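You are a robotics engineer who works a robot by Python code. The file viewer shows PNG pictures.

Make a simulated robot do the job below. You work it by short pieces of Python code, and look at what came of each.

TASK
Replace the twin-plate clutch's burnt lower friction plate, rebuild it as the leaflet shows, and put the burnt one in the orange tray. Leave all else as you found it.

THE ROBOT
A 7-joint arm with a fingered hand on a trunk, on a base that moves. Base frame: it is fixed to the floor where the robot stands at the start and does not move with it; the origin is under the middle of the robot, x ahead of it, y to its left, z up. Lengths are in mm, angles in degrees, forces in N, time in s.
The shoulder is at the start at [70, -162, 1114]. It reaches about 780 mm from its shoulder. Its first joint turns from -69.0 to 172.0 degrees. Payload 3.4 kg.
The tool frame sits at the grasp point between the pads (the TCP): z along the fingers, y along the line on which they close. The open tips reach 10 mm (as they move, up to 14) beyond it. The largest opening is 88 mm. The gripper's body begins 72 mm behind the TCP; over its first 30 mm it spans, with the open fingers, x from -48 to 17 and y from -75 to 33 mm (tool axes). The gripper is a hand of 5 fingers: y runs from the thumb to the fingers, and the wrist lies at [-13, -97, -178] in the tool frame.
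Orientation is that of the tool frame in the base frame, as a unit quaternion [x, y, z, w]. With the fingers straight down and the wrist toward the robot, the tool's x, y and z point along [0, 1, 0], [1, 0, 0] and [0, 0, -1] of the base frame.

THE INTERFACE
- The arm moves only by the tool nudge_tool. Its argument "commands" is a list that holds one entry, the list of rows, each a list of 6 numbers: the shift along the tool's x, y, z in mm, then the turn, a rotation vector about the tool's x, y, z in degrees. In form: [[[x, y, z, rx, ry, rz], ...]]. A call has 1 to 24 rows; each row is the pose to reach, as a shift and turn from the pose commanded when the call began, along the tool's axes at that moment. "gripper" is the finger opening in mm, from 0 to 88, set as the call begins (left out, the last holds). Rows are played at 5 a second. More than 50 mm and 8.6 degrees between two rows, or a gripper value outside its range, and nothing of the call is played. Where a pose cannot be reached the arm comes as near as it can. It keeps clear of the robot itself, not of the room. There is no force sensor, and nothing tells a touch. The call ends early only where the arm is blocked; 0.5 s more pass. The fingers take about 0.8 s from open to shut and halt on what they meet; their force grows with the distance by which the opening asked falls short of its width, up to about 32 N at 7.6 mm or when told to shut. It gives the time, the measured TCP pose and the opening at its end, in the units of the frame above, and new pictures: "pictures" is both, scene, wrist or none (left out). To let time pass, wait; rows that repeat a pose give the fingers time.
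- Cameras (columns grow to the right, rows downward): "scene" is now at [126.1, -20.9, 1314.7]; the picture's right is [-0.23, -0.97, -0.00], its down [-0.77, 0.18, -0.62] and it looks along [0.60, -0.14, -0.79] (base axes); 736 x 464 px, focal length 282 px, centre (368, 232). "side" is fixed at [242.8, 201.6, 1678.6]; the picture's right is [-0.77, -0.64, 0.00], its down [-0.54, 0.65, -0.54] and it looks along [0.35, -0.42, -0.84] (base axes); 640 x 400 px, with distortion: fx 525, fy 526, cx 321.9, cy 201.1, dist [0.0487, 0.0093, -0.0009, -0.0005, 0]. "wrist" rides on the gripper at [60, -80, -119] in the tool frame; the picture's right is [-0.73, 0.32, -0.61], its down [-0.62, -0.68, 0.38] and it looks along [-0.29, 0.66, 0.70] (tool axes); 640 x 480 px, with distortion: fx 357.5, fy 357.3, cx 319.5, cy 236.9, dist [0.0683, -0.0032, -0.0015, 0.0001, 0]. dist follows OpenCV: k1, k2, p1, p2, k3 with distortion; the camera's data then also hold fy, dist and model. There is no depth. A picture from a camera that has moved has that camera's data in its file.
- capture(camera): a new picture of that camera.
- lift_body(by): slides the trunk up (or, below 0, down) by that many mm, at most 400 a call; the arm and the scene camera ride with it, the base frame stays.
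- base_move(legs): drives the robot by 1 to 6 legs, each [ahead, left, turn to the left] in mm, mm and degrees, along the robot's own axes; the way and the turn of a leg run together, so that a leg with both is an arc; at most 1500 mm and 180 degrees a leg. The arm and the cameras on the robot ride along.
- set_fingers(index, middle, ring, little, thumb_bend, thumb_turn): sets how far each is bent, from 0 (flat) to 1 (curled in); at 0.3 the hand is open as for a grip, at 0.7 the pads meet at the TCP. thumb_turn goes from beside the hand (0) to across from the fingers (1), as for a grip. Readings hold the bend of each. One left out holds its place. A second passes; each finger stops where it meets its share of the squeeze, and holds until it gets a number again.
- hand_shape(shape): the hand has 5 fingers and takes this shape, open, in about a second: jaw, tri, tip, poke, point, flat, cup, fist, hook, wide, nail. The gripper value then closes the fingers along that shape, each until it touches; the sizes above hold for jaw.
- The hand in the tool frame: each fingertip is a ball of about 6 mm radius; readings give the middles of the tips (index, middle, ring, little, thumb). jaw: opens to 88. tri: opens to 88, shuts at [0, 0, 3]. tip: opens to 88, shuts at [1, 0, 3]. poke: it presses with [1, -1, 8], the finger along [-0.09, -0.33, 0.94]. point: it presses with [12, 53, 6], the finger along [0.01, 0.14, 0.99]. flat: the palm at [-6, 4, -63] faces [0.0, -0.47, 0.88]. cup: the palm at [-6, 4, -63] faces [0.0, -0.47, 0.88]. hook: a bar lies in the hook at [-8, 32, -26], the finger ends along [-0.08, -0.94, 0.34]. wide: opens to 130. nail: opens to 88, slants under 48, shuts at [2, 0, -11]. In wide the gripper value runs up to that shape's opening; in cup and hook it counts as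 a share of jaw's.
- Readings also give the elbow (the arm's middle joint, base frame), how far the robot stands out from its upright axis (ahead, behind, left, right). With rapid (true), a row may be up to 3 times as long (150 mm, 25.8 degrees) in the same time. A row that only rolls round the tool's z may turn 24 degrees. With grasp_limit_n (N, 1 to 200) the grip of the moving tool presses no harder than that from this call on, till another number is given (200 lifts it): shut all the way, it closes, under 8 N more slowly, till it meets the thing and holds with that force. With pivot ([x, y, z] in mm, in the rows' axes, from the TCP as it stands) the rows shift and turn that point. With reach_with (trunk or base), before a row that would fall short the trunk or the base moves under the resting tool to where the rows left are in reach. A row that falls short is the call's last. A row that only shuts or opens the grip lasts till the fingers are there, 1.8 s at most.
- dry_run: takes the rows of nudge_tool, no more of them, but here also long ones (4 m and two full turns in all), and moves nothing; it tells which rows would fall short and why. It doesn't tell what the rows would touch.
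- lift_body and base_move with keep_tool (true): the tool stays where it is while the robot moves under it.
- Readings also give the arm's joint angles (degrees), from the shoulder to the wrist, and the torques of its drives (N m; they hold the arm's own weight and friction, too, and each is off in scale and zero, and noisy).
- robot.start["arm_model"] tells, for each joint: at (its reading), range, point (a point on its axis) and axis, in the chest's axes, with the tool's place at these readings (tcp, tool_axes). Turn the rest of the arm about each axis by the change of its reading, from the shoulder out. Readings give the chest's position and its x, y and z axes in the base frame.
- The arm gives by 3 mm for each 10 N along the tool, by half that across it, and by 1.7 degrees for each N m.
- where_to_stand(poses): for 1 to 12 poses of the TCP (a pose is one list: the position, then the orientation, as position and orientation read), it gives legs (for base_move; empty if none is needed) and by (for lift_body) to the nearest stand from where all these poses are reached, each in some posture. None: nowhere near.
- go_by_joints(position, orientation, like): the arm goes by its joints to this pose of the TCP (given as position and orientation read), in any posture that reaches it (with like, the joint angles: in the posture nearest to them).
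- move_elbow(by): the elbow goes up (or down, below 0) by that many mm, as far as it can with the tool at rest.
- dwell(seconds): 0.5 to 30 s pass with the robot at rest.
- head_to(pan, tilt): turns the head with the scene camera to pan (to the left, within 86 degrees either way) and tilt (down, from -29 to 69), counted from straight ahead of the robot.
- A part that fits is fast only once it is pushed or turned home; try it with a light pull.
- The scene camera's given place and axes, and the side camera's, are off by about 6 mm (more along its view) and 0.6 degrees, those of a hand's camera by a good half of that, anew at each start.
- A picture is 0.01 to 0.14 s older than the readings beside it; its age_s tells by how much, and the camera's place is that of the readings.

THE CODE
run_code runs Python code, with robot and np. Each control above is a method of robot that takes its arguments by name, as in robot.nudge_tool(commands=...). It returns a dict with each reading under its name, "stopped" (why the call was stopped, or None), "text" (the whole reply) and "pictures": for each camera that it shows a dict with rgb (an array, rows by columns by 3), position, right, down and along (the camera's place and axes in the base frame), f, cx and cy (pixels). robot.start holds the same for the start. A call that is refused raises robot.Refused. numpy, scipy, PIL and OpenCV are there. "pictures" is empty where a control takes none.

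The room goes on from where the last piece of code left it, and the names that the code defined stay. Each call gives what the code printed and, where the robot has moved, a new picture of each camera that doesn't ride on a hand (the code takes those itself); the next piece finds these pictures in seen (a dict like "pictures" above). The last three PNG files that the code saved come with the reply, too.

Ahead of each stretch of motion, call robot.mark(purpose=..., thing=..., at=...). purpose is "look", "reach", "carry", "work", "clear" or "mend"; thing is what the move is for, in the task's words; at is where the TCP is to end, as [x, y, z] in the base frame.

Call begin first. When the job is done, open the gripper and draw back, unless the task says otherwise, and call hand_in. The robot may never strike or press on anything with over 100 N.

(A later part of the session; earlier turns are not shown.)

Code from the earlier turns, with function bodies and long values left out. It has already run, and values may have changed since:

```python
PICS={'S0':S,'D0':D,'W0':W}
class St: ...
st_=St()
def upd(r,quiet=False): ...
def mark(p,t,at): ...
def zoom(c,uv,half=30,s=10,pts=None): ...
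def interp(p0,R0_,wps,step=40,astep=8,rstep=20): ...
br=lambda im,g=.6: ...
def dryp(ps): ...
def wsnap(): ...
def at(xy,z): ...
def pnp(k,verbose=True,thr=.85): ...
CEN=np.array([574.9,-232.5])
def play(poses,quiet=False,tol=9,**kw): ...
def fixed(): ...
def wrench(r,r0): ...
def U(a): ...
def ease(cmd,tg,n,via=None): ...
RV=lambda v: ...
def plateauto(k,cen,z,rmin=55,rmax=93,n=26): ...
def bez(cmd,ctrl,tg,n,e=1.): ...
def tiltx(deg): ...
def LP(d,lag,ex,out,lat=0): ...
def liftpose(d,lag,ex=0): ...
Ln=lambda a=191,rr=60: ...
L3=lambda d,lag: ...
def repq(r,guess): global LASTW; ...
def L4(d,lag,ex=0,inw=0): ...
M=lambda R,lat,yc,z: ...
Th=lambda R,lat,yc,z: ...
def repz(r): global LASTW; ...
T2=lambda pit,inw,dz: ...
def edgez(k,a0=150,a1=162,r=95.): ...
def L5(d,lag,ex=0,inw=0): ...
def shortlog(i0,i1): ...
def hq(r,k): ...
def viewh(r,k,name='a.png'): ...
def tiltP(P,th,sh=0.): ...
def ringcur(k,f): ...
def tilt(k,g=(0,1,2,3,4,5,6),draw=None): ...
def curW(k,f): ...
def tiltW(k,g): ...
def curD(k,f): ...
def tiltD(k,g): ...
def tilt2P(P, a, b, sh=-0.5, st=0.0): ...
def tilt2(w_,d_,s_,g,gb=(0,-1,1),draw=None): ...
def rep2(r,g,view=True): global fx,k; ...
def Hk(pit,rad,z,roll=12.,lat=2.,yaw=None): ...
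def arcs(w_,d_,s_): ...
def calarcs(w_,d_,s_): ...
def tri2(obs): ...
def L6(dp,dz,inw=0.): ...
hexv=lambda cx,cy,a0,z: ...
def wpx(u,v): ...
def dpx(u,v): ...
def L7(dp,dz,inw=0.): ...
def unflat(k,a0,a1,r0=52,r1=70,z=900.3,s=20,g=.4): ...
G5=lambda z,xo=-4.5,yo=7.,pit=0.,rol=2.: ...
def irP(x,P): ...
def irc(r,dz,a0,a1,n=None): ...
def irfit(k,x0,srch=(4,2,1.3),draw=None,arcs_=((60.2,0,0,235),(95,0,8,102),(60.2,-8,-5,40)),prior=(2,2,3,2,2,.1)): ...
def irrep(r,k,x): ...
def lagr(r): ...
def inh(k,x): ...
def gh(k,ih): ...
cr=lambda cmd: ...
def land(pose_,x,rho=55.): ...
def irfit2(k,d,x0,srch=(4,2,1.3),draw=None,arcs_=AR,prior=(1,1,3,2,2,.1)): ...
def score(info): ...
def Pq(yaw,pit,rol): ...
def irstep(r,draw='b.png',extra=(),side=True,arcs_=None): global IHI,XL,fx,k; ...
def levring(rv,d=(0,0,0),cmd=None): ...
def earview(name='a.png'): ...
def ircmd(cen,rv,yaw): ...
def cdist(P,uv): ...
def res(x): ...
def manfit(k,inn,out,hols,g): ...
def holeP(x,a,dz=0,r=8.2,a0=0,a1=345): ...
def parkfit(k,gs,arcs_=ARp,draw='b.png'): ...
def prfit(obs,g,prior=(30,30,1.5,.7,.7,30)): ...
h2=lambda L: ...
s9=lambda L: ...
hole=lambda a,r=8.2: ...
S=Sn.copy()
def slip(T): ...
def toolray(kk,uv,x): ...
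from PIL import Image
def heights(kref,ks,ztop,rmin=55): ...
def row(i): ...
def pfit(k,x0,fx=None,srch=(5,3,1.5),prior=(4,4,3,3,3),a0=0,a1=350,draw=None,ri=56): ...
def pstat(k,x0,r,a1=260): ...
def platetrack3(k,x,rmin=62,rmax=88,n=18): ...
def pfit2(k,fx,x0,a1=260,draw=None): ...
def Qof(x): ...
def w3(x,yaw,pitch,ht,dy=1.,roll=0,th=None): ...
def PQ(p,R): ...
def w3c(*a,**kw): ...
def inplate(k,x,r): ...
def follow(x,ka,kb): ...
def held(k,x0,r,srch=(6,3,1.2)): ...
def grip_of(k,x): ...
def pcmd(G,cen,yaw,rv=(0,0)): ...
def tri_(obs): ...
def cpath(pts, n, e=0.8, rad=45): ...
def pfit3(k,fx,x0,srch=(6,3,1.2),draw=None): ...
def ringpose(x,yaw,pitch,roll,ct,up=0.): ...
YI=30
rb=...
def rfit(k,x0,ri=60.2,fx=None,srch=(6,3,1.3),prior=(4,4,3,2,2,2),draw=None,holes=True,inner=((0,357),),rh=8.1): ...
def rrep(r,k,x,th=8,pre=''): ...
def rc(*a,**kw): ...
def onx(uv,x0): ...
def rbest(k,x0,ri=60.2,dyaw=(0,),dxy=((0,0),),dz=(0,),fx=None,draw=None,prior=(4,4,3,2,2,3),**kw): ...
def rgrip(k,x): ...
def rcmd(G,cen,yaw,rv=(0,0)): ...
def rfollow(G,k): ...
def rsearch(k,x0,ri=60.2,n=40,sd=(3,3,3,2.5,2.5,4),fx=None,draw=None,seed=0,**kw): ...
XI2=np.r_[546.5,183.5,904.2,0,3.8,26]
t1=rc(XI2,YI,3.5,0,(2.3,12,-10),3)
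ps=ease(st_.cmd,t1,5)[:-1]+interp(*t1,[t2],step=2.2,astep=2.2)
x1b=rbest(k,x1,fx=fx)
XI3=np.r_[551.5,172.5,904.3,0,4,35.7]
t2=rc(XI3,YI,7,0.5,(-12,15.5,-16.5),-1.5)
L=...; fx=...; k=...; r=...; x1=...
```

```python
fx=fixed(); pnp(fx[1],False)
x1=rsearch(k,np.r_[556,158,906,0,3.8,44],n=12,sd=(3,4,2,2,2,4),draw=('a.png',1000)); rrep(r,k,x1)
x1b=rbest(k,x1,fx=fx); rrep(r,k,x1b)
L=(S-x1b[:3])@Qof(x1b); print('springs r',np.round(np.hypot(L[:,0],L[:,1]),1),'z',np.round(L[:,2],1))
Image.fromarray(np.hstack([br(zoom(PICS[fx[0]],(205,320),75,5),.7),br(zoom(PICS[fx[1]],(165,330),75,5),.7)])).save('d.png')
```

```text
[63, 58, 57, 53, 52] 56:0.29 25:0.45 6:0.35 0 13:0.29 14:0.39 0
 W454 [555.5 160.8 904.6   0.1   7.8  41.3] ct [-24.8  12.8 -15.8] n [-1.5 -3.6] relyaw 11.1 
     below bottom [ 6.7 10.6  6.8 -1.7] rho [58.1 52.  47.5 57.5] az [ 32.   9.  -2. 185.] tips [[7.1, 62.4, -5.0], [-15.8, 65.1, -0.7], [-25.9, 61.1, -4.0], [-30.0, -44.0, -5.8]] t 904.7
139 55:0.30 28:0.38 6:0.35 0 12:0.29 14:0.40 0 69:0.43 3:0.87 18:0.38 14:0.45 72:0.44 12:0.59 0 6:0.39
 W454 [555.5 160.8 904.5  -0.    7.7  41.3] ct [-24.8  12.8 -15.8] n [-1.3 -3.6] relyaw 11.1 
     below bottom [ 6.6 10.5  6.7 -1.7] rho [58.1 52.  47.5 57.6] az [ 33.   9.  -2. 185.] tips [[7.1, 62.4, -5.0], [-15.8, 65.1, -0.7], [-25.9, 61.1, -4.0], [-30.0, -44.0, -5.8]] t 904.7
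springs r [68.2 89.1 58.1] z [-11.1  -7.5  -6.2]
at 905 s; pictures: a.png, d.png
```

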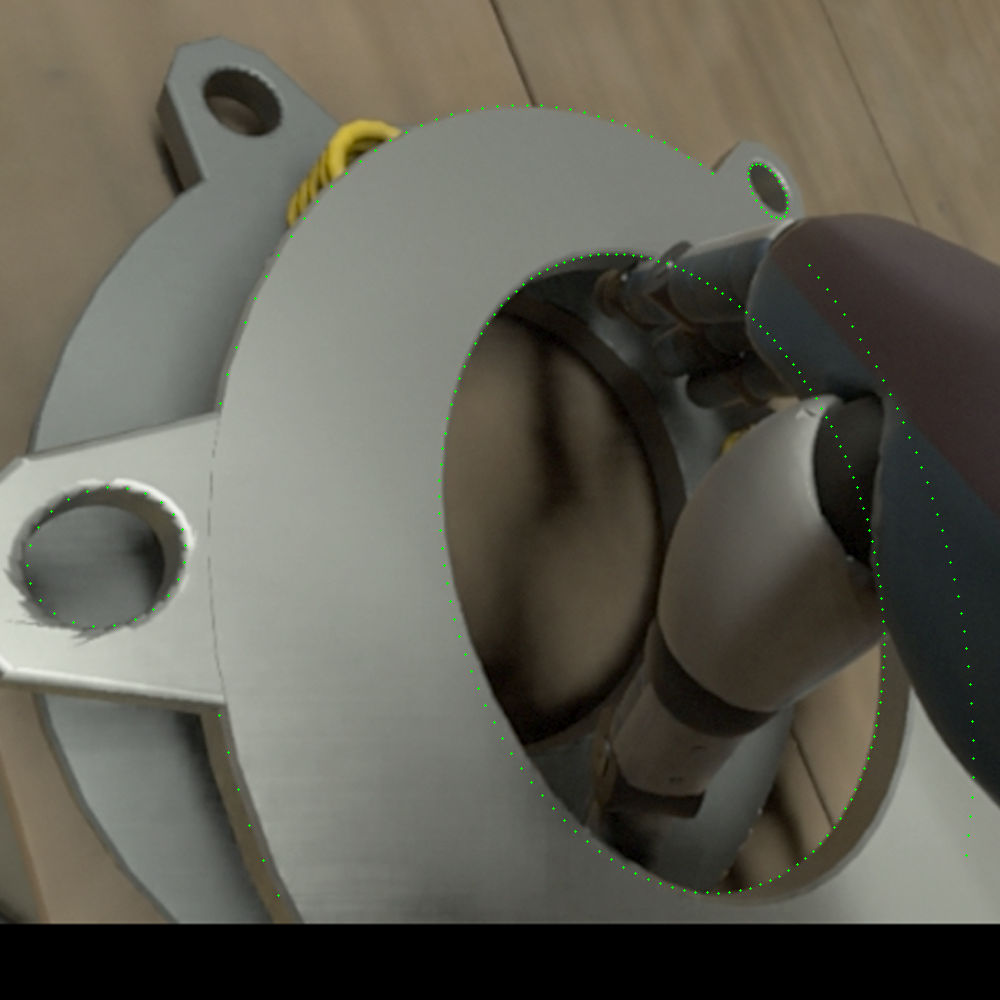

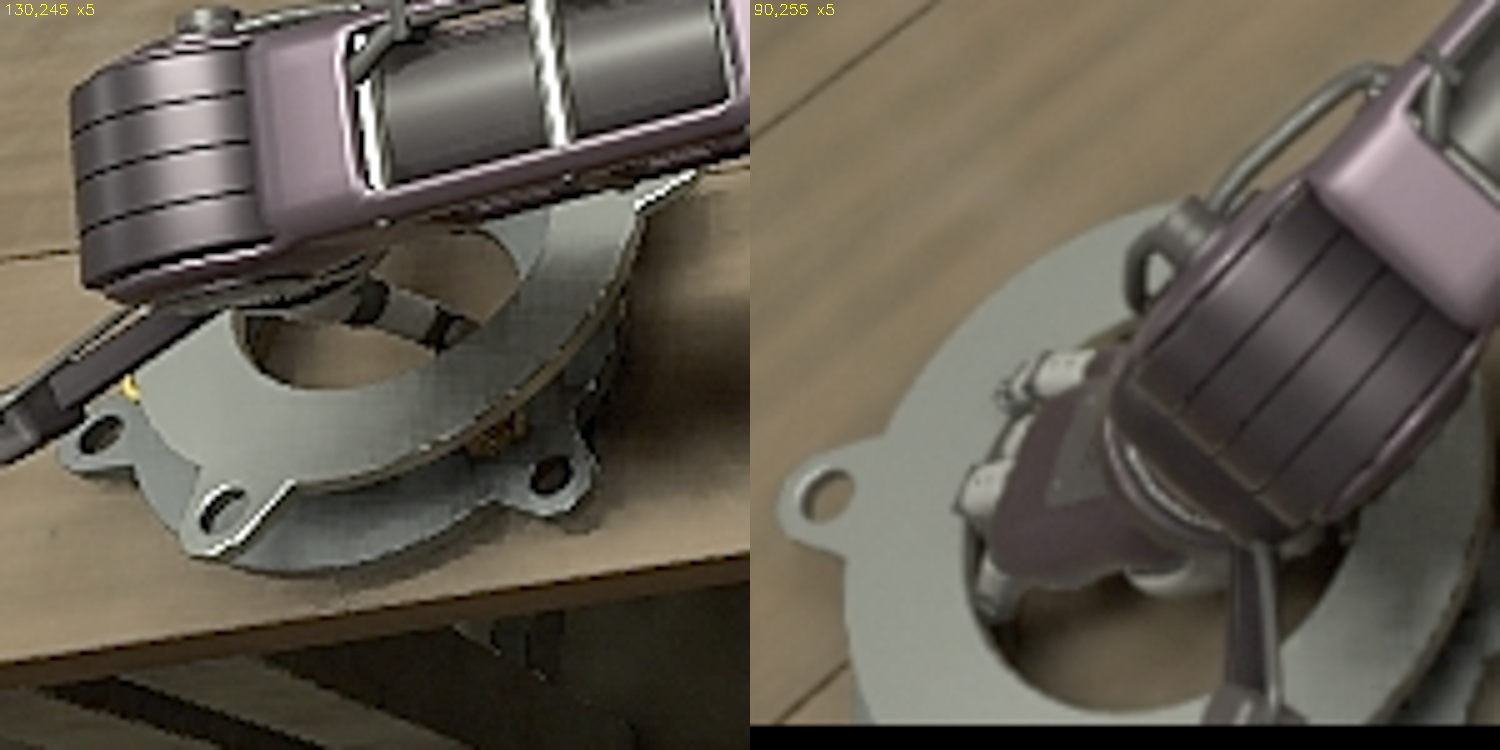

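```python
r=upd(robot.set_fingers(thumb_bend=0.,thumb_turn=.86),True); k=wsnap(); pnp(k); fx=fixed(); pnp(fx[1],False); print(r['fingertips'],r['bend'],np.round(wrench(r,rb)[0][:3],1))
tx=r['fingertips'][4][0]; f_=np.clip((tx+30)/45,0,1.2)
x1=rsearch(k,np.r_[555.5-13*f_,161+22*f_,906,0,4.5,41-17*f_],n=8,sd=(3,3,2,2,2,4),draw=('a.png',1000)); rrep(r,k,x1)
L=(S-x1[:3])@Qof(x1); print('springs r',np.round(np.hypot(L[:,0],L[:,1]),1),'z',np.round(L[:,2],1))
```

```text
W455 n 3 med 0.24 sg [0.43 0.38 0.39] tcp [529.73 173.44 893.52] -cmd [ 1.01 -1.59  3.59] rot [0.15 0.33 0.14]
[[6.4, 65.4, -6.5], [-16.1, 64.9, -1.7], [-24.8, 60.9, -3.6], [-45.2, 64.1, -31.5], [-14.3, -42.8, 0.8]] [0.18, 0.19, 0.21, 0.01, 0.24, 1.0] [-6.3 -2.1  4.4]
[73, 70, 67, 66, 62] 78:0.37 35:0.31 0 5:0.49 10:0.38 15:0.32 0
 W455 [549.6 168.9 905.3  -0.6   4.5  37.4] ct [-13.3  12.5 -14.8] n [ 0.6 -6. ] relyaw 7.1 
     below bottom [ 5.6 10.6  8.4  1.7] rho [55.4 50.8 48.3 56.7] az [ 21.  -3. -14. 181.] tips [[6.4, 65.4, -6.5], [-16.1, 64.9, -1.7], [-24.8, 60.9, -3.6], [-14.3, -42.8, 0.8]] t 906.0
springs r [67.5 79.9 64.8] z [ -8.4  -5.7 -10. ]
at 906 s; pictures: scene, side, a.png
```

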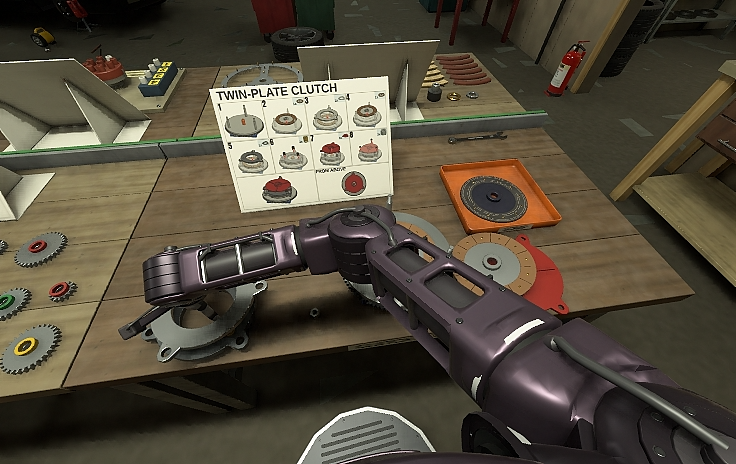

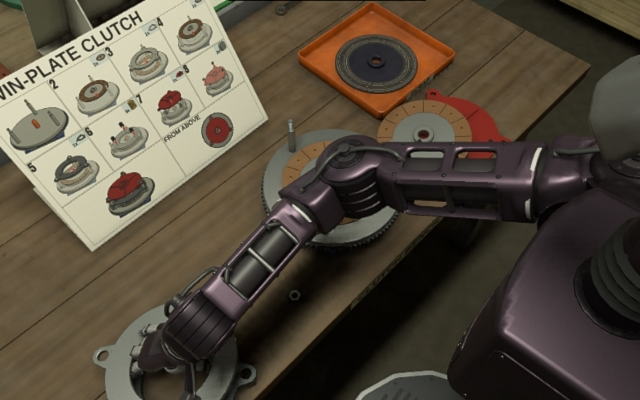

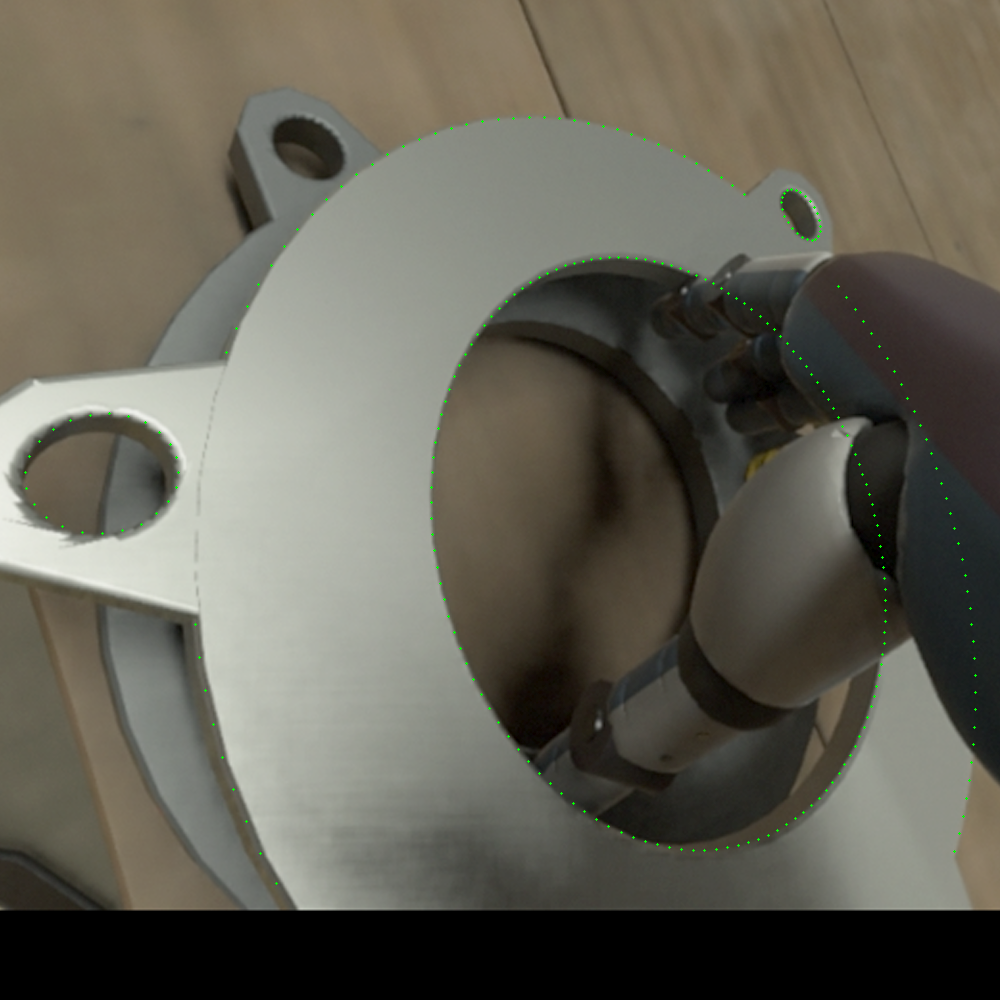

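```python
r=upd(robot.set_fingers(thumb_bend=0.,thumb_turn=.76),True); k=wsnap(); pnp(k); print(r['fingertips'],r['bend'],np.round(wrench(r,rb)[0][:3],1))
tx=r['fingertips'][4][0]; f_=np.clip((tx+14.3)/30,0,1.6)
x1=rsearch(k,np.r_[549.6-8*f_,169+14*f_,906,0,4.5,37.4-10*f_],n=6,sd=(3,3,2,2,2,4),draw=('a.png',1000)); rrep(r,k,x1)
L=(S-x1[:3])@Qof(x1); print('springs r',np.round(np.hypot(L[:,0],L[:,1]),1),'z',np.round(L[:,2],1))
```

```text
W456 n 3 med 0.26 sg [0.45 0.44 0.58] tcp [528.97 174.21 894.59] -cmd [ 0.25 -0.82  4.66] rot [ 0.01 -0.12  0.13]
[[7.3, 64.0, -4.8], [-10.5, 59.8, 1.5], [-21.9, 55.7, -2.6], [-45.2, 64.1, -31.5], [26.6, -40.9, 2.1]] [0.17, 0.23, 0.25, 0.01, 0.32, 0.83] [-4.4 -0.7  4.4]
[70, 65, 63, 62, 35] 62:0.22 37:0.29 15:0.20 0 4:0.34 5:0.32 0
 W456 [538.  186.  905.    0.6   4.9  23.9] ct [  6.1  11.7 -12.4] n [-1. -6.] relyaw -6.4 
     below bottom [ 5.  10.6  5.9  1.3] rho [51.2 49.4 51.2 57.6] az [  1. -20. -34. 159.] tips [[7.3, 64.0, -4.8], [-10.5, 59.8, 1.5], [-21.9, 55.7, -2.6], [26.6, -40.9, 2.1]] t 907.6
springs r [70.5 61.2 81. ] z [-6.4 -6.  -7.7]
at 908 s; pictures: scene, side, a.png
```

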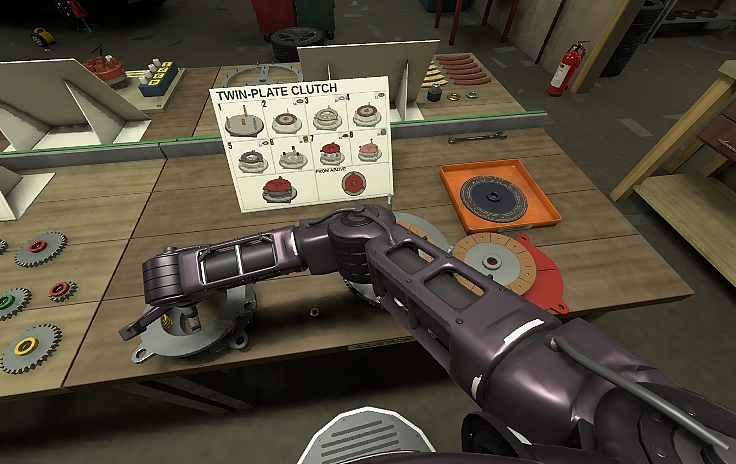

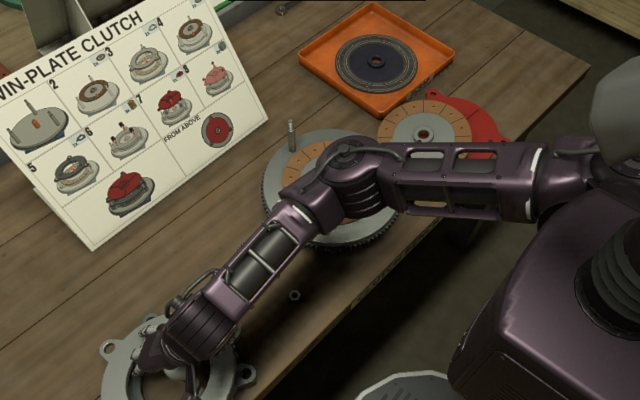

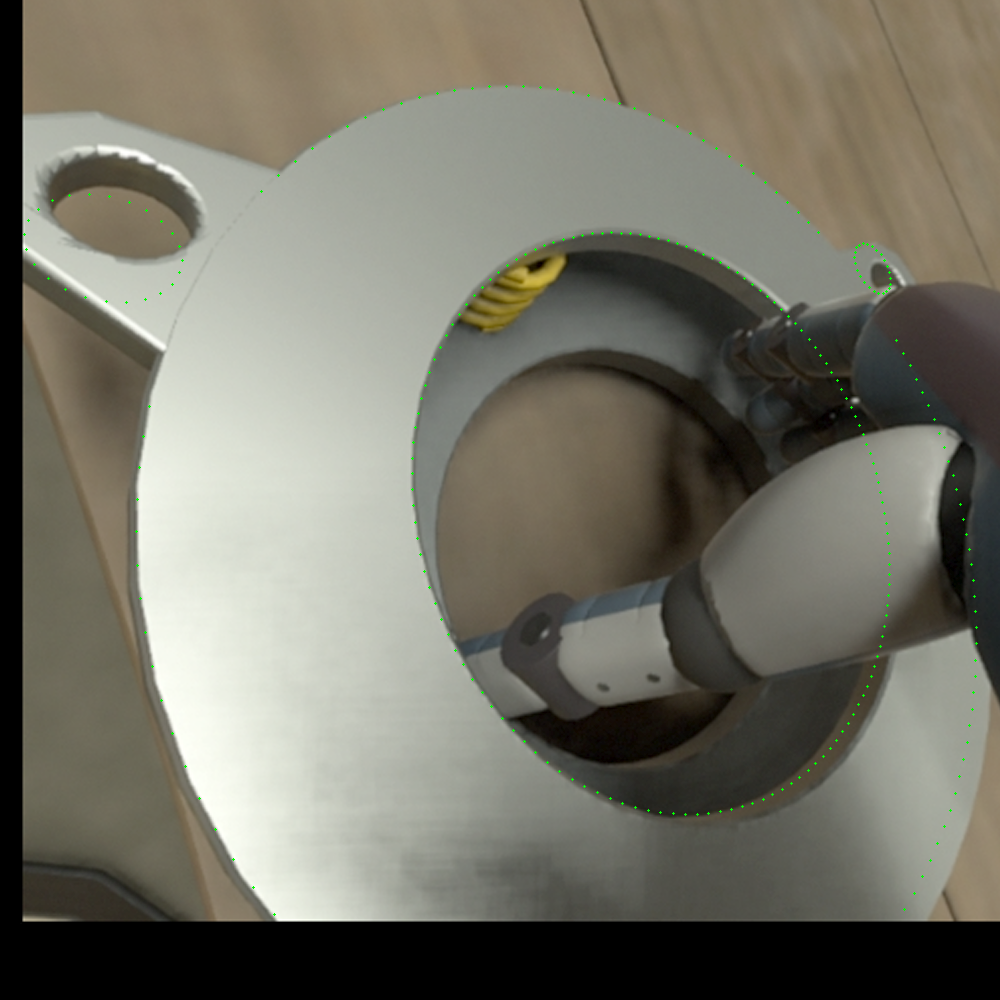

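```python
fx=fixed(); pnp(fx[1],False)
x1=rsearch(k,np.r_[538.5,184.5,906,1,4.5,20.5],n=10,sd=(1.5,1.5,1.5,1.5,1.5,1),draw=('a.png',1000),seed=3); rrep(r,k,x1)
x1b=rbest(k,x1,fx=fx); rrep(r,k,x1b)
```

```text
[74, 73, 72, 72, 71] 64:0.26 38:0.27 17:0.29 0 5:0.34 10:0.33 0
 W456 [538.  186.  905.3   0.3   4.9  20. ] ct [  6.1  11.7 -12.7] n [-0.7 -5.9] relyaw -10.2 
     below bottom [ 5.2 10.9  6.2  1.6] rho [51.3 49.4 51.2 57.5] az [  1. -20. -34. 159.] tips [[7.3, 64.0, -4.8], [-10.5, 59.8, 1.5], [-21.9, 55.7, -2.6], [26.6, -40.9, 2.1]] t 907.6
188 59:0.27 38:0.19 10:0.44 0 6:0.22 10:0.40 0 101:0.33 0 24:0.21 19:0.73 40:0.30 24:0.20 0 9:0.28
 W456 [537.8 185.7 906.2   0.    5.1  20. ] ct [  6.   11.2 -13.6] n [-0.6 -5.5] relyaw -10.2 
     below bottom [ 5.8 11.5  6.9  2.8] rho [51.8 49.8 51.6 57.1] az [  1. -20. -33. 159.] tips [[7.3, 64.0, -4.8], [-10.5, 59.8, 1.5], [-21.9, 55.7, -2.6], [26.6, -40.9, 2.1]] t 907.6
at 908 s; pictures: a.png
```

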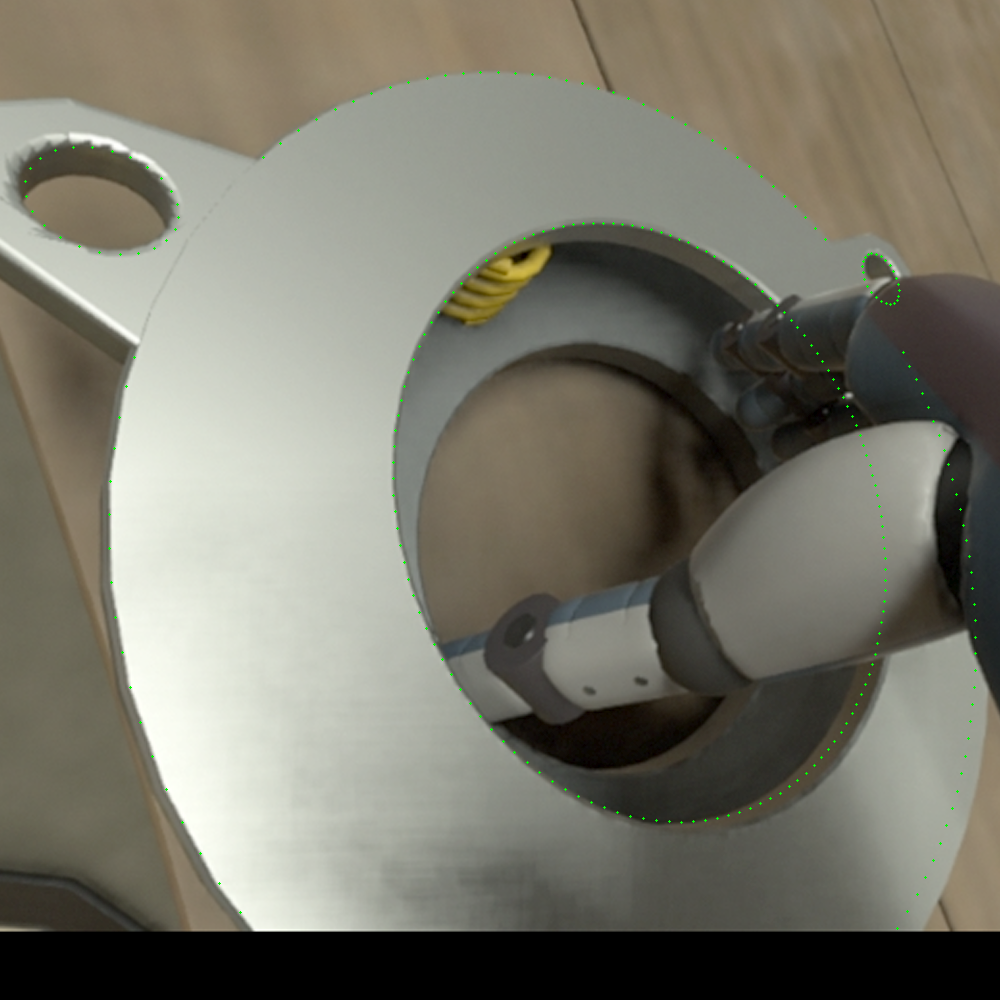

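```python
XI4=np.r_[538.5,184.5,905,0.2,4.4,20]; dP=np.array([.6,-.7,0.]); dR=RV([.2,.3,.1])
t2=rc(XI4,YI,9,-6,(5,13,-15),-2.5)
r=play(ease(st_.cmd,t2,5),quiet=True,tol=16); k=wsnap(); pnp(k)
x1=rsearch(k,XI4+[0,1,1,0,0,0],n=4,sd=(2,2,1,1,1,2)); rrep(r,k,x1); print(np.round(wrench(r,rb)[0][:3],1),r['bend'])
if r['fingertips'][4][0]>15:
    r=upd(robot.set_fingers(index=.02,middle=0.,ring=0.,thumb_bend=0.,thumb_turn=.88),True); k=wsnap(); pnp(k)
    x1=rsearch(k,x1+np.r_[(5*U(YI)-2*U(YI+90))[:2],1,0,0,2],n=8,sd=(3,3,2,2,2,3),draw=('a.png',1000)); rrep(r,k,x1); print(np.round(wrench(r,rb)[0][:3],1),r['bend'])
```

```text
W457 pnp: only 2
[54, 33, 27, 24] 45:0.34 33:0.16 19:0.37 12:0.20 1:1.49 2:0.48 0
 W457 [536.2 190.7 908.9  -2.1   6.6  22.7] ct [ 10.7  15.5 -18.1] n [-5.6 -5.8] relyaw -7.6 
     below bottom [ 9.7 13.1  8.4  5.5] rho [47.2 50.9 51.5 58.6] az [ -6. -32. -48. 148.] tips [[7.3, 64.0, -4.8], [-14.4, 60.6, 1.1], [-26.2, 51.3, -1.5], [43.1, -32.8, -2.7]] t 909.1
[-2.5 -1.1  3.2] [0.17, 0.23, 0.29, 0.01, 0.32, 0.66]
W458 pnp: only 2
[81, 75, 74, 61, 56] 66:0.25 36:0.18 14:0.32 0 4:0.47 6:0.23 0
 W458 [539.1 190.6 905.2   1.4   4.1  23.6] ct [  8.9  16.5 -16.2] n [ -6.9 -10.4] relyaw -6.7 
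     below bottom [ 4.5 12.4  6.3  1.2] rho [56.3 60.1 56.8 58.4] az [ -0. -14. -28. 159.] tips [[9.8, 74.1, -14.3], [-3.2, 77.8, -5.3], [-16.5, 68.6, -8.2], [31.3, -35.7, 0.2]] t 910.8
[-3.1  0.3  9.5] [0.05, 0.07, 0.12, 0.01, 0.33, 0.85]
at 911 s; pictures: scene, side, a.png
```

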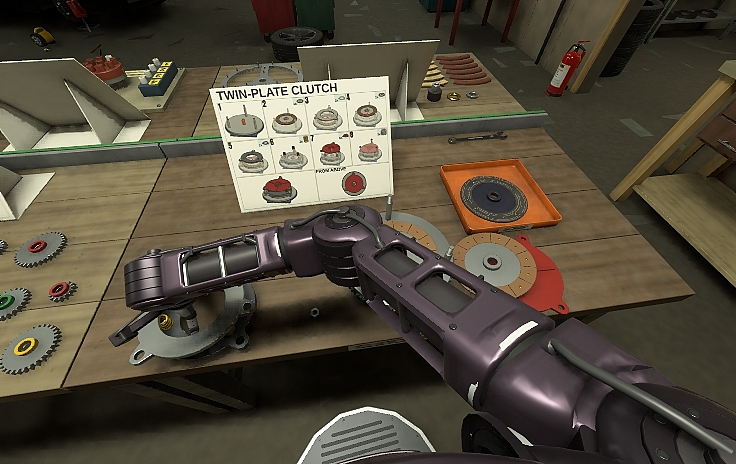

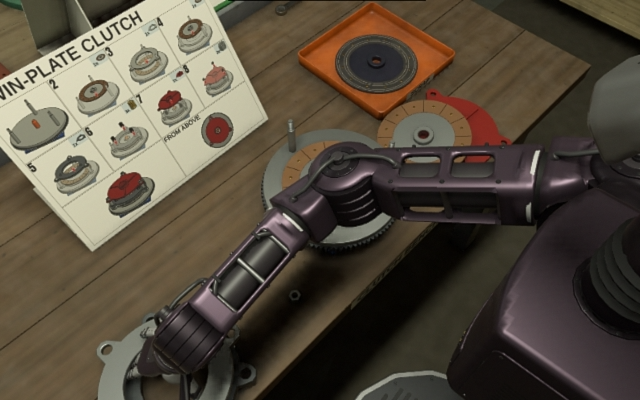

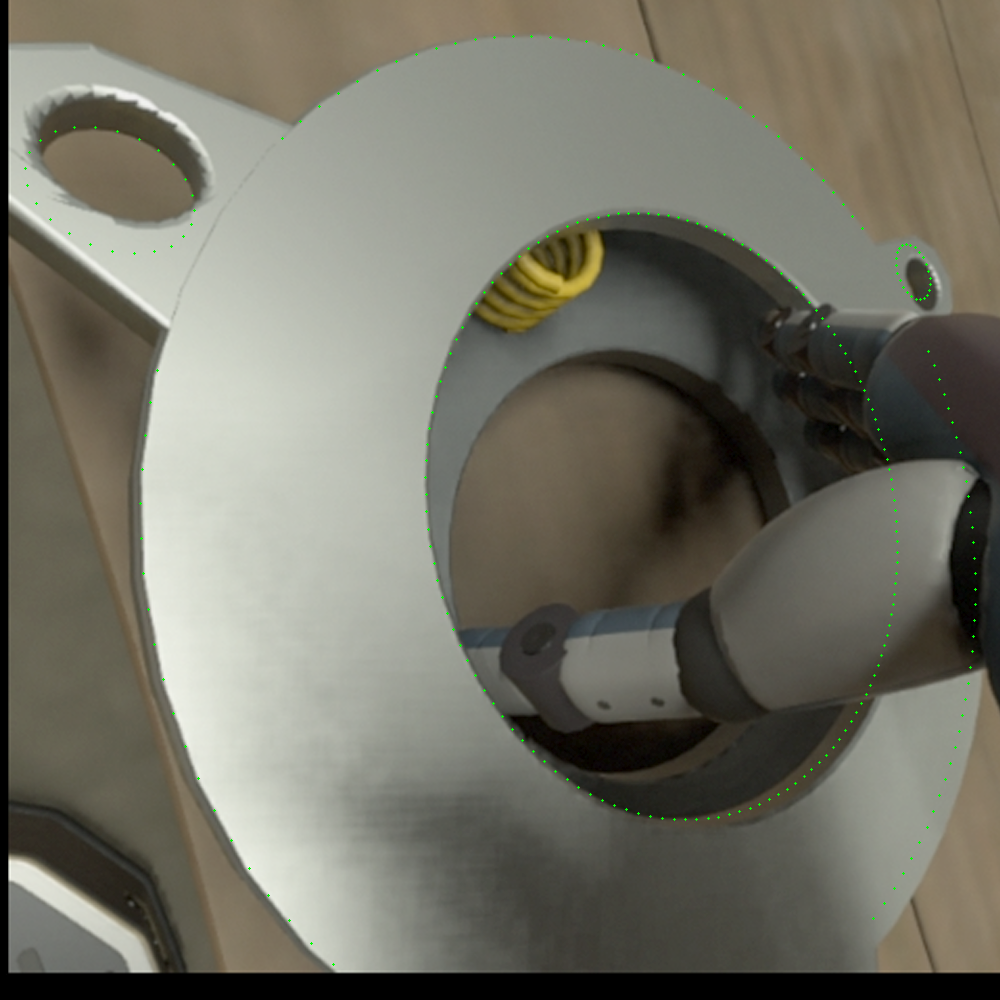

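```python
x1=rbest(k,x1,dyaw=(-2,-3.5)); rrep(r,k,x1)
G=rgrip(k,x1); G['dP']=np.array([.5,-.7,0.]); G['dR']=RV([.2,.5,.1]); c0=x1[:3]
mark('carry','intermediate ring',rcmd(G,at(CEN,915),0)[0])
ps=[rcmd(G,c0+[0,0,z_],x1[5],x1[3:5]*f_) for z_,f_ in ((0,1),(3,1),(7,.9),(11,.7),(15,.45),(18,.2),(20,.05),(20.5,0))]
print(np.round(ps[0][0]-st_.cmd[0],1))
r=play(ps,quiet=True,tol=16); k=wsnap(); pnp(k); fx=fixed(); pnp(fx[1],False)
x2=rsearch(k,rfollow(G,k),n=6,sd=(2,2,2,2,2,2),draw=('a.png',1000)); rrep(r,k,x2); x2b=rbest(k,x2,fx=fx); rrep(r,k,x2b); print(np.round(wrench(r,rb)[0][:3],1),r['bend'])
```

```text
83 67:0.21 37:0.27 15:0.49 0 12:0.30 12:0.45 0
 W458 [539.  190.5 905.4   1.4   4.2  21.2] ct [  8.9  16.2 -16.4] n [ -6.9 -10.4] relyaw -9.1 
     below bottom [ 4.7 12.6  6.5  1.4] rho [56.5 60.3 56.9 58.2] az [ -0. -13. -28. 159.] tips [[9.8, 74.1, -14.3], [-3.2, 77.8, -5.3], [-16.5, 68.6, -8.2], [31.3, -35.7, 0.2]] t 910.8
[-0.3  0.8  2.8]
W459 pnp: only 2
[19, 17, 16, 16, 12] 1:0.18 9:0.16 7:0.15 3:0.26 12:0.16 2:0.39 0
 W459 [539.  189.9 931.8  -1.5  -0.1  20.4] ct [  6.9  15.4 -20.8] n [-5.4 -9.9] relyaw -9.1 
     below bottom [ 8.4 17.1 11.2  6.3] rho [57.3 62.  62.3 60.3] az [ -5. -21. -34. 181.] tips [[2.0, 74.4, -14.0], [-13.9, 76.7, -4.0], [-27.3, 69.3, -7.4], [8.7, -41.5, 3.7]] t 913.7
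79 6:0.57 4:0.48 5:0.36 11:0.14 7:0.65 1:0.09 0 49:0.54 14:0.41 5:0.36 11:0.49 34:0.44 24:0.20 0 4:0.27
 W459 [537.8 186.5 935.4   1.7   3.   22.1] ct [  4.1  12.1 -23.5] n [-9.7 -8.7] relyaw -7.4 
     below bottom [10.4 17.8 11.1 11.1] rho [60.3 64.9 64.5 57.2] az [ -4. -19. -32. 180.] tips [[2.0, 74.4, -14.0], [-13.9, 76.7, -4.0], [-27.3, 69.3, -7.4], [8.7, -41.5, 3.7]] t 913.7
[-0.8  1.9  9.3] [0.06, 0.08, 0.12, 0.01, 0.32, 0.9]
at 914 s; pictures: scene, side, a.png
```

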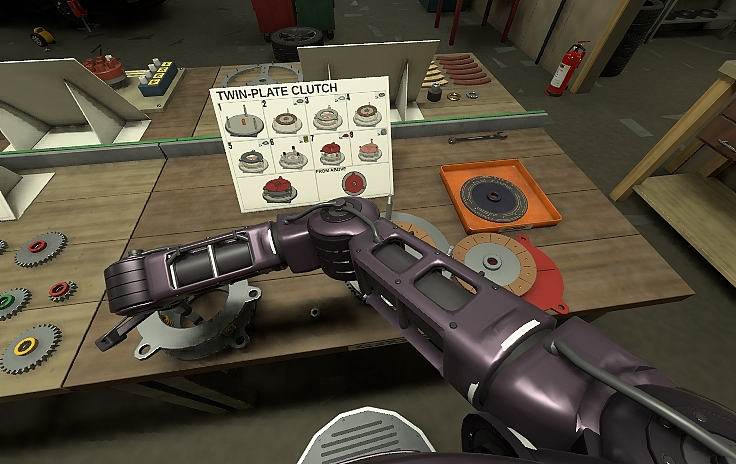

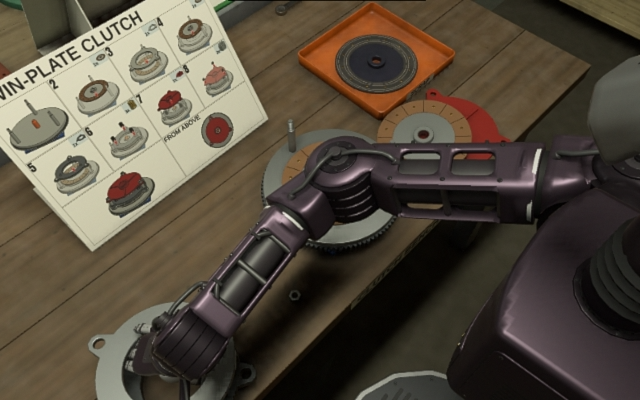

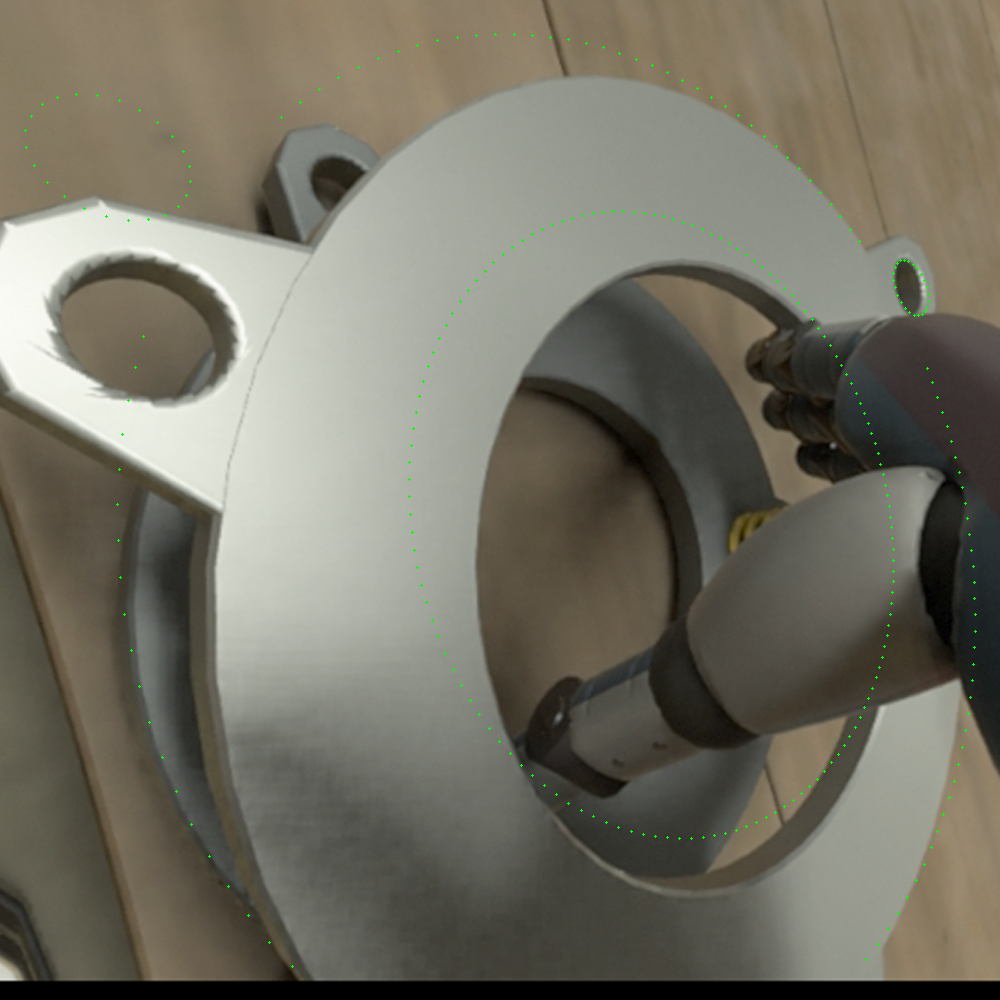

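```python
g=rfollow(G,k); g[:2]+=-16*U(YI+90)[:2]; g[5]+=4
x2=rsearch(k,g,n=8,sd=(2,2,2,2.5,2.5,2),draw=('a.png',1000)); rrep(r,k,x2); x2b=rbest(k,x2,fx=fx); rrep(r,k,x2b)
kk=wsnap(); print(np.abs(PICS[kk]['rgb'].astype(int)-PICS[k]['rgb']).mean())
```

```text
[73, 72, 71, 71, 70] 73:0.35 31:0.31 1:0.74 12:0.28 10:0.18 18:0.29 0
 W459 [542.6 176.4 931.6   4.8   2.   28.2] ct [ -6.5  12.1 -18.4] n [-11.8 -11.1] relyaw -1.3 
     below bottom [ 9.9 16.7  9.3  5.9] rho [60.5 61.9 59.4 58.2] az [  6. -11. -23. 169.] tips [[2.0, 74.4, -14.0], [-13.9, 76.7, -4.0], [-27.3, 69.3, -7.4], [8.7, -41.5, 3.7]] t 913.7
186 63:0.33 31:0.27 6:0.41 0 11:0.32 16:0.32 0 98:0.31 16:0.68 15:0.76 24:0.42 78:0.37 20:0.46 0 8:0.44
 W459 [542.3 176.1 931.3   5.4   2.3  28.1] ct [ -6.5  11.6 -18. ] n [-12.5 -11.1] relyaw -1.4 
     below bottom [ 9.8 16.4  8.8  5.8] rho [60.9 62.4 59.9 57.7] az [  6. -11. -23. 169.] tips [[2.0, 74.4, -14.0], [-13.9, 76.7, -4.0], [-27.3, 69.3, -7.4], [8.7, -41.5, 3.7]] t 913.7
1.9678092447916666
at 914 s; pictures: a.png
```

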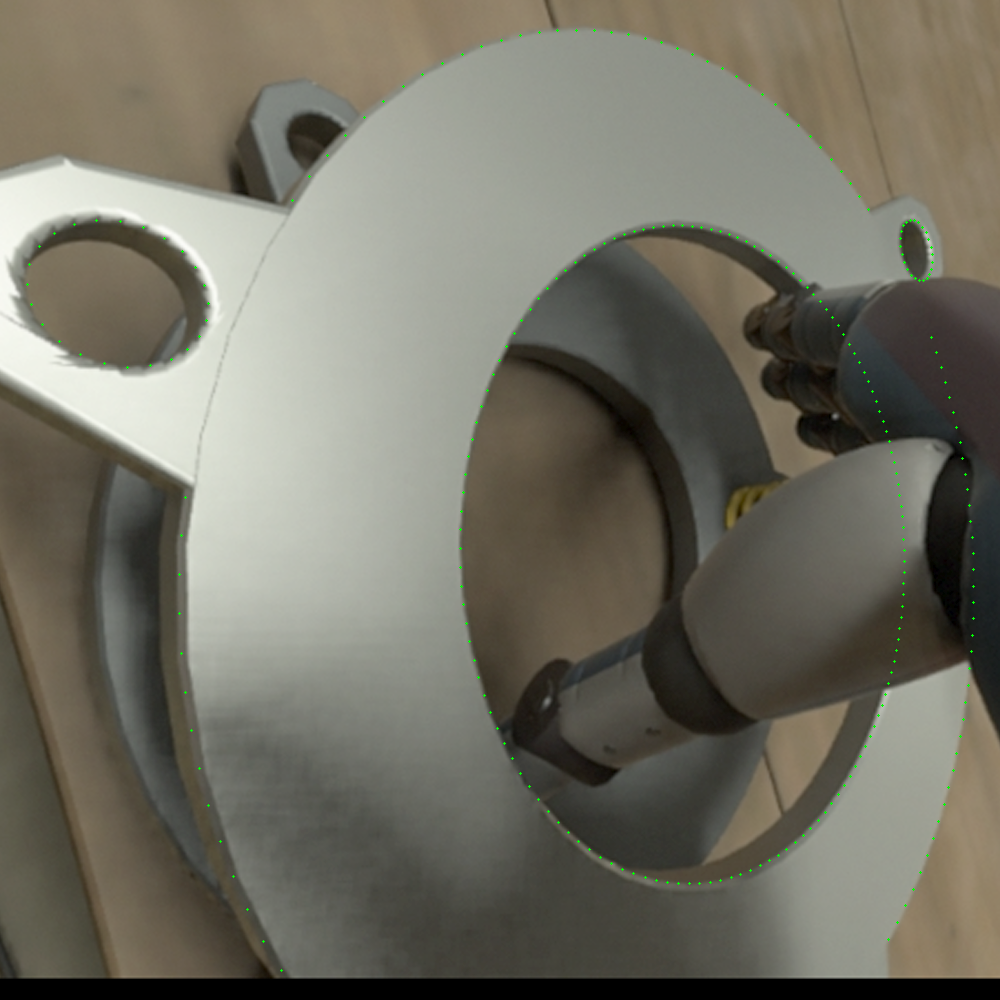

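```python
xm=(x2+x2b)/2; G=rgrip(k,xm); G['dP']=np.array([.5,-.5,0.]); G['dR']=RV([.2,.5,.1])
C,s=cpath([xm[:3],[544,172,975],[552,90,1012],at(CEN,1014),at(CEN,1004)],34,e=.7,rad=35)
def rpath(G,C,s,x0,yaw1,lev=.3,ys0=.1,ys1=.9):
    out=[]
    for c_,u in zip(C,s):
        a=np.clip(u/lev,0,1); a=a*a*(3-2*a); b=np.clip((u-ys0)/(ys1-ys0),0,1); b=b*b*(3-2*b)
        out.append(rcmd(G,c_,x0[5]+(yaw1-x0[5])*b,x0[3:5]*(1-a)))
    return out
ps=rpath(G,C,s,xm,0,lev=.2); print(np.round(ps[0][0]-st_.cmd[0],1),np.round(np.linalg.norm(np.diff(C,axis=0),axis=1)).max())
print(dryp(ps[::2]+[ps[-1],rcmd(G,at(CEN,925),0)]).split('fingertips')[0])
r=play(ps[:12],quiet=True,tol=16); k=wsnap(); pnp(k)
x3=rsearch(k,rfollow(G,k),n=5,sd=(3,3,2,2,2,2)); rrep(r,k,x3)
```

```text
[-0.7  0.   6. ] 18.0
every row is in reach

W461 n 14 med 0.19 sg [0.51 0.52 0.46] tcp [537.7   71.34 995.14] -cmd [ 0.35 -2.3   1.03] rot [0.05 0.69 0.05]
[63, 62, 61, 60, 19] 59:0.39 30:0.22 0 11:0.33 10:0.20 14:0.28 0
 W461 [ 553.    75.8 1012.    -0.4    0.3   23.5] ct [ -6.3  12.2 -18.7] n [-12.  -10.9] relyaw -0.3 
     below bottom [10.1 16.3  9.4  6.4] rho [60.3 63.  59.4 58.3] az [  7. -10. -23. 170.] tips [[2.0, 74.4, -14.0], [-14.2, 77.7, -4.7], [-27.3, 69.3, -7.4], [8.7, -41.5, 3.7]] t 916.6
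at 917 s; pictures: scene, side
```

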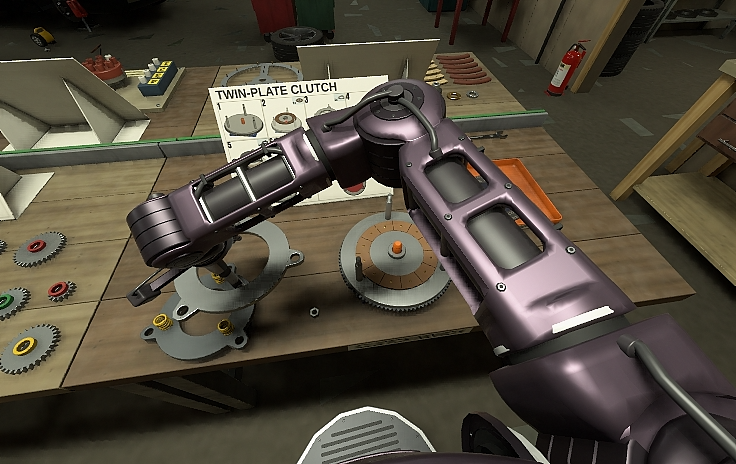

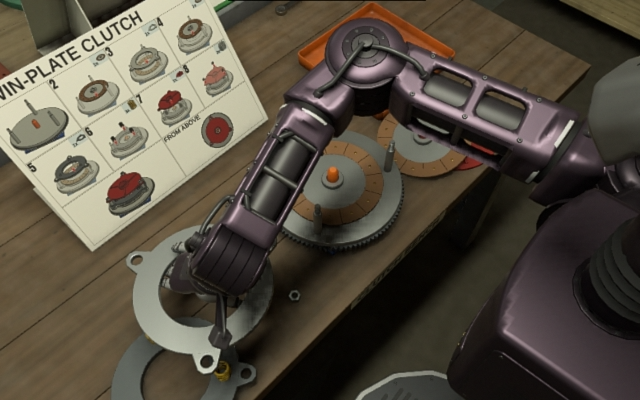

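```python
G=rgrip(k,x3); G['dP']=np.array([.5,-1.,.5]); G['dR']=RV([.1,.6,.1])
C,s=cpath([x3[:3],at(CEN,1013),at(CEN,992)],21,e=.85,rad=22); print(np.round(C[-6:]).tolist())
ps=rpath(G,C,s,x3,0,ys0=0,ys1=.85)
r=play(ps,quiet=True,tol=16); rb=r; k=wsnap(); pnp(k); fx=fixed(); pnp(fx[1],False)
x4=rsearch(k,rfollow(G,k),n=5,sd=(3,3,2,2,2,2),draw=('a.png',1000)); rrep(r,k,x4); x4b=rbest(k,x4,fx=fx); rrep(r,k,x4b)
```

```text
[[572.0, -196.0, 1013.0], [573.0, -211.0, 1013.0], [574.0, -224.0, 1011.0], [575.0, -231.0, 1003.0], [575.0, -232.0, 996.0], [575.0, -232.0, 992.0]]
W462 n 11 med 0.19 sg [0.48 0.49 0.49] tcp [ 559.12 -229.43  975.22] -cmd [0.42 0.   0.7 ] rot [ 0.42  0.52 -0.01]
[75, 73, 66, 44, 25] 62:0.37 35:0.15 7:0.40 11:0.41 12:0.42 17:0.43 0
 W462 [ 574.7 -231.1  992.6    0.1    0.2   -0.1] ct [ -5.8  12.1 -19.2] n [-11.8 -10.6] relyaw -0.4 
     below bottom [10.2 16.4  9.6  7.1] rho [60.4 63.2 59.7 58.1] az [  6. -10. -23. 171.] tips [[2.0, 74.4, -14.0], [-14.2, 77.7, -4.7], [-27.3, 69.3, -7.4], [8.7, -41.5, 3.7]] t 921.8
270 63:0.38 35:0.12 8:0.32 10:0.74 12:0.63 17:0.46 0 119:0.25 7:0.39 24:0.28 20:0.28 102:0.33 24:0.23 24:0.15 19:0.31
 W462 [ 574.7 -231.1  992.6    0.3    0.3    0. ] ct [ -5.9  12.  -19.2] n [-12.  -10.5] relyaw -0.3 
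     below bottom [10.1 16.3  9.4  7.2] rho [60.5 63.3 59.8 58. ] az [  6. -10. -23. 171.] tips [[2.0, 74.4, -14.0], [-14.2, 77.7, -4.7], [-27.3, 69.3, -7.4], [8.7, -41.5, 3.7]] t 921.8
at 922 s; pictures: scene, side, a.png
```

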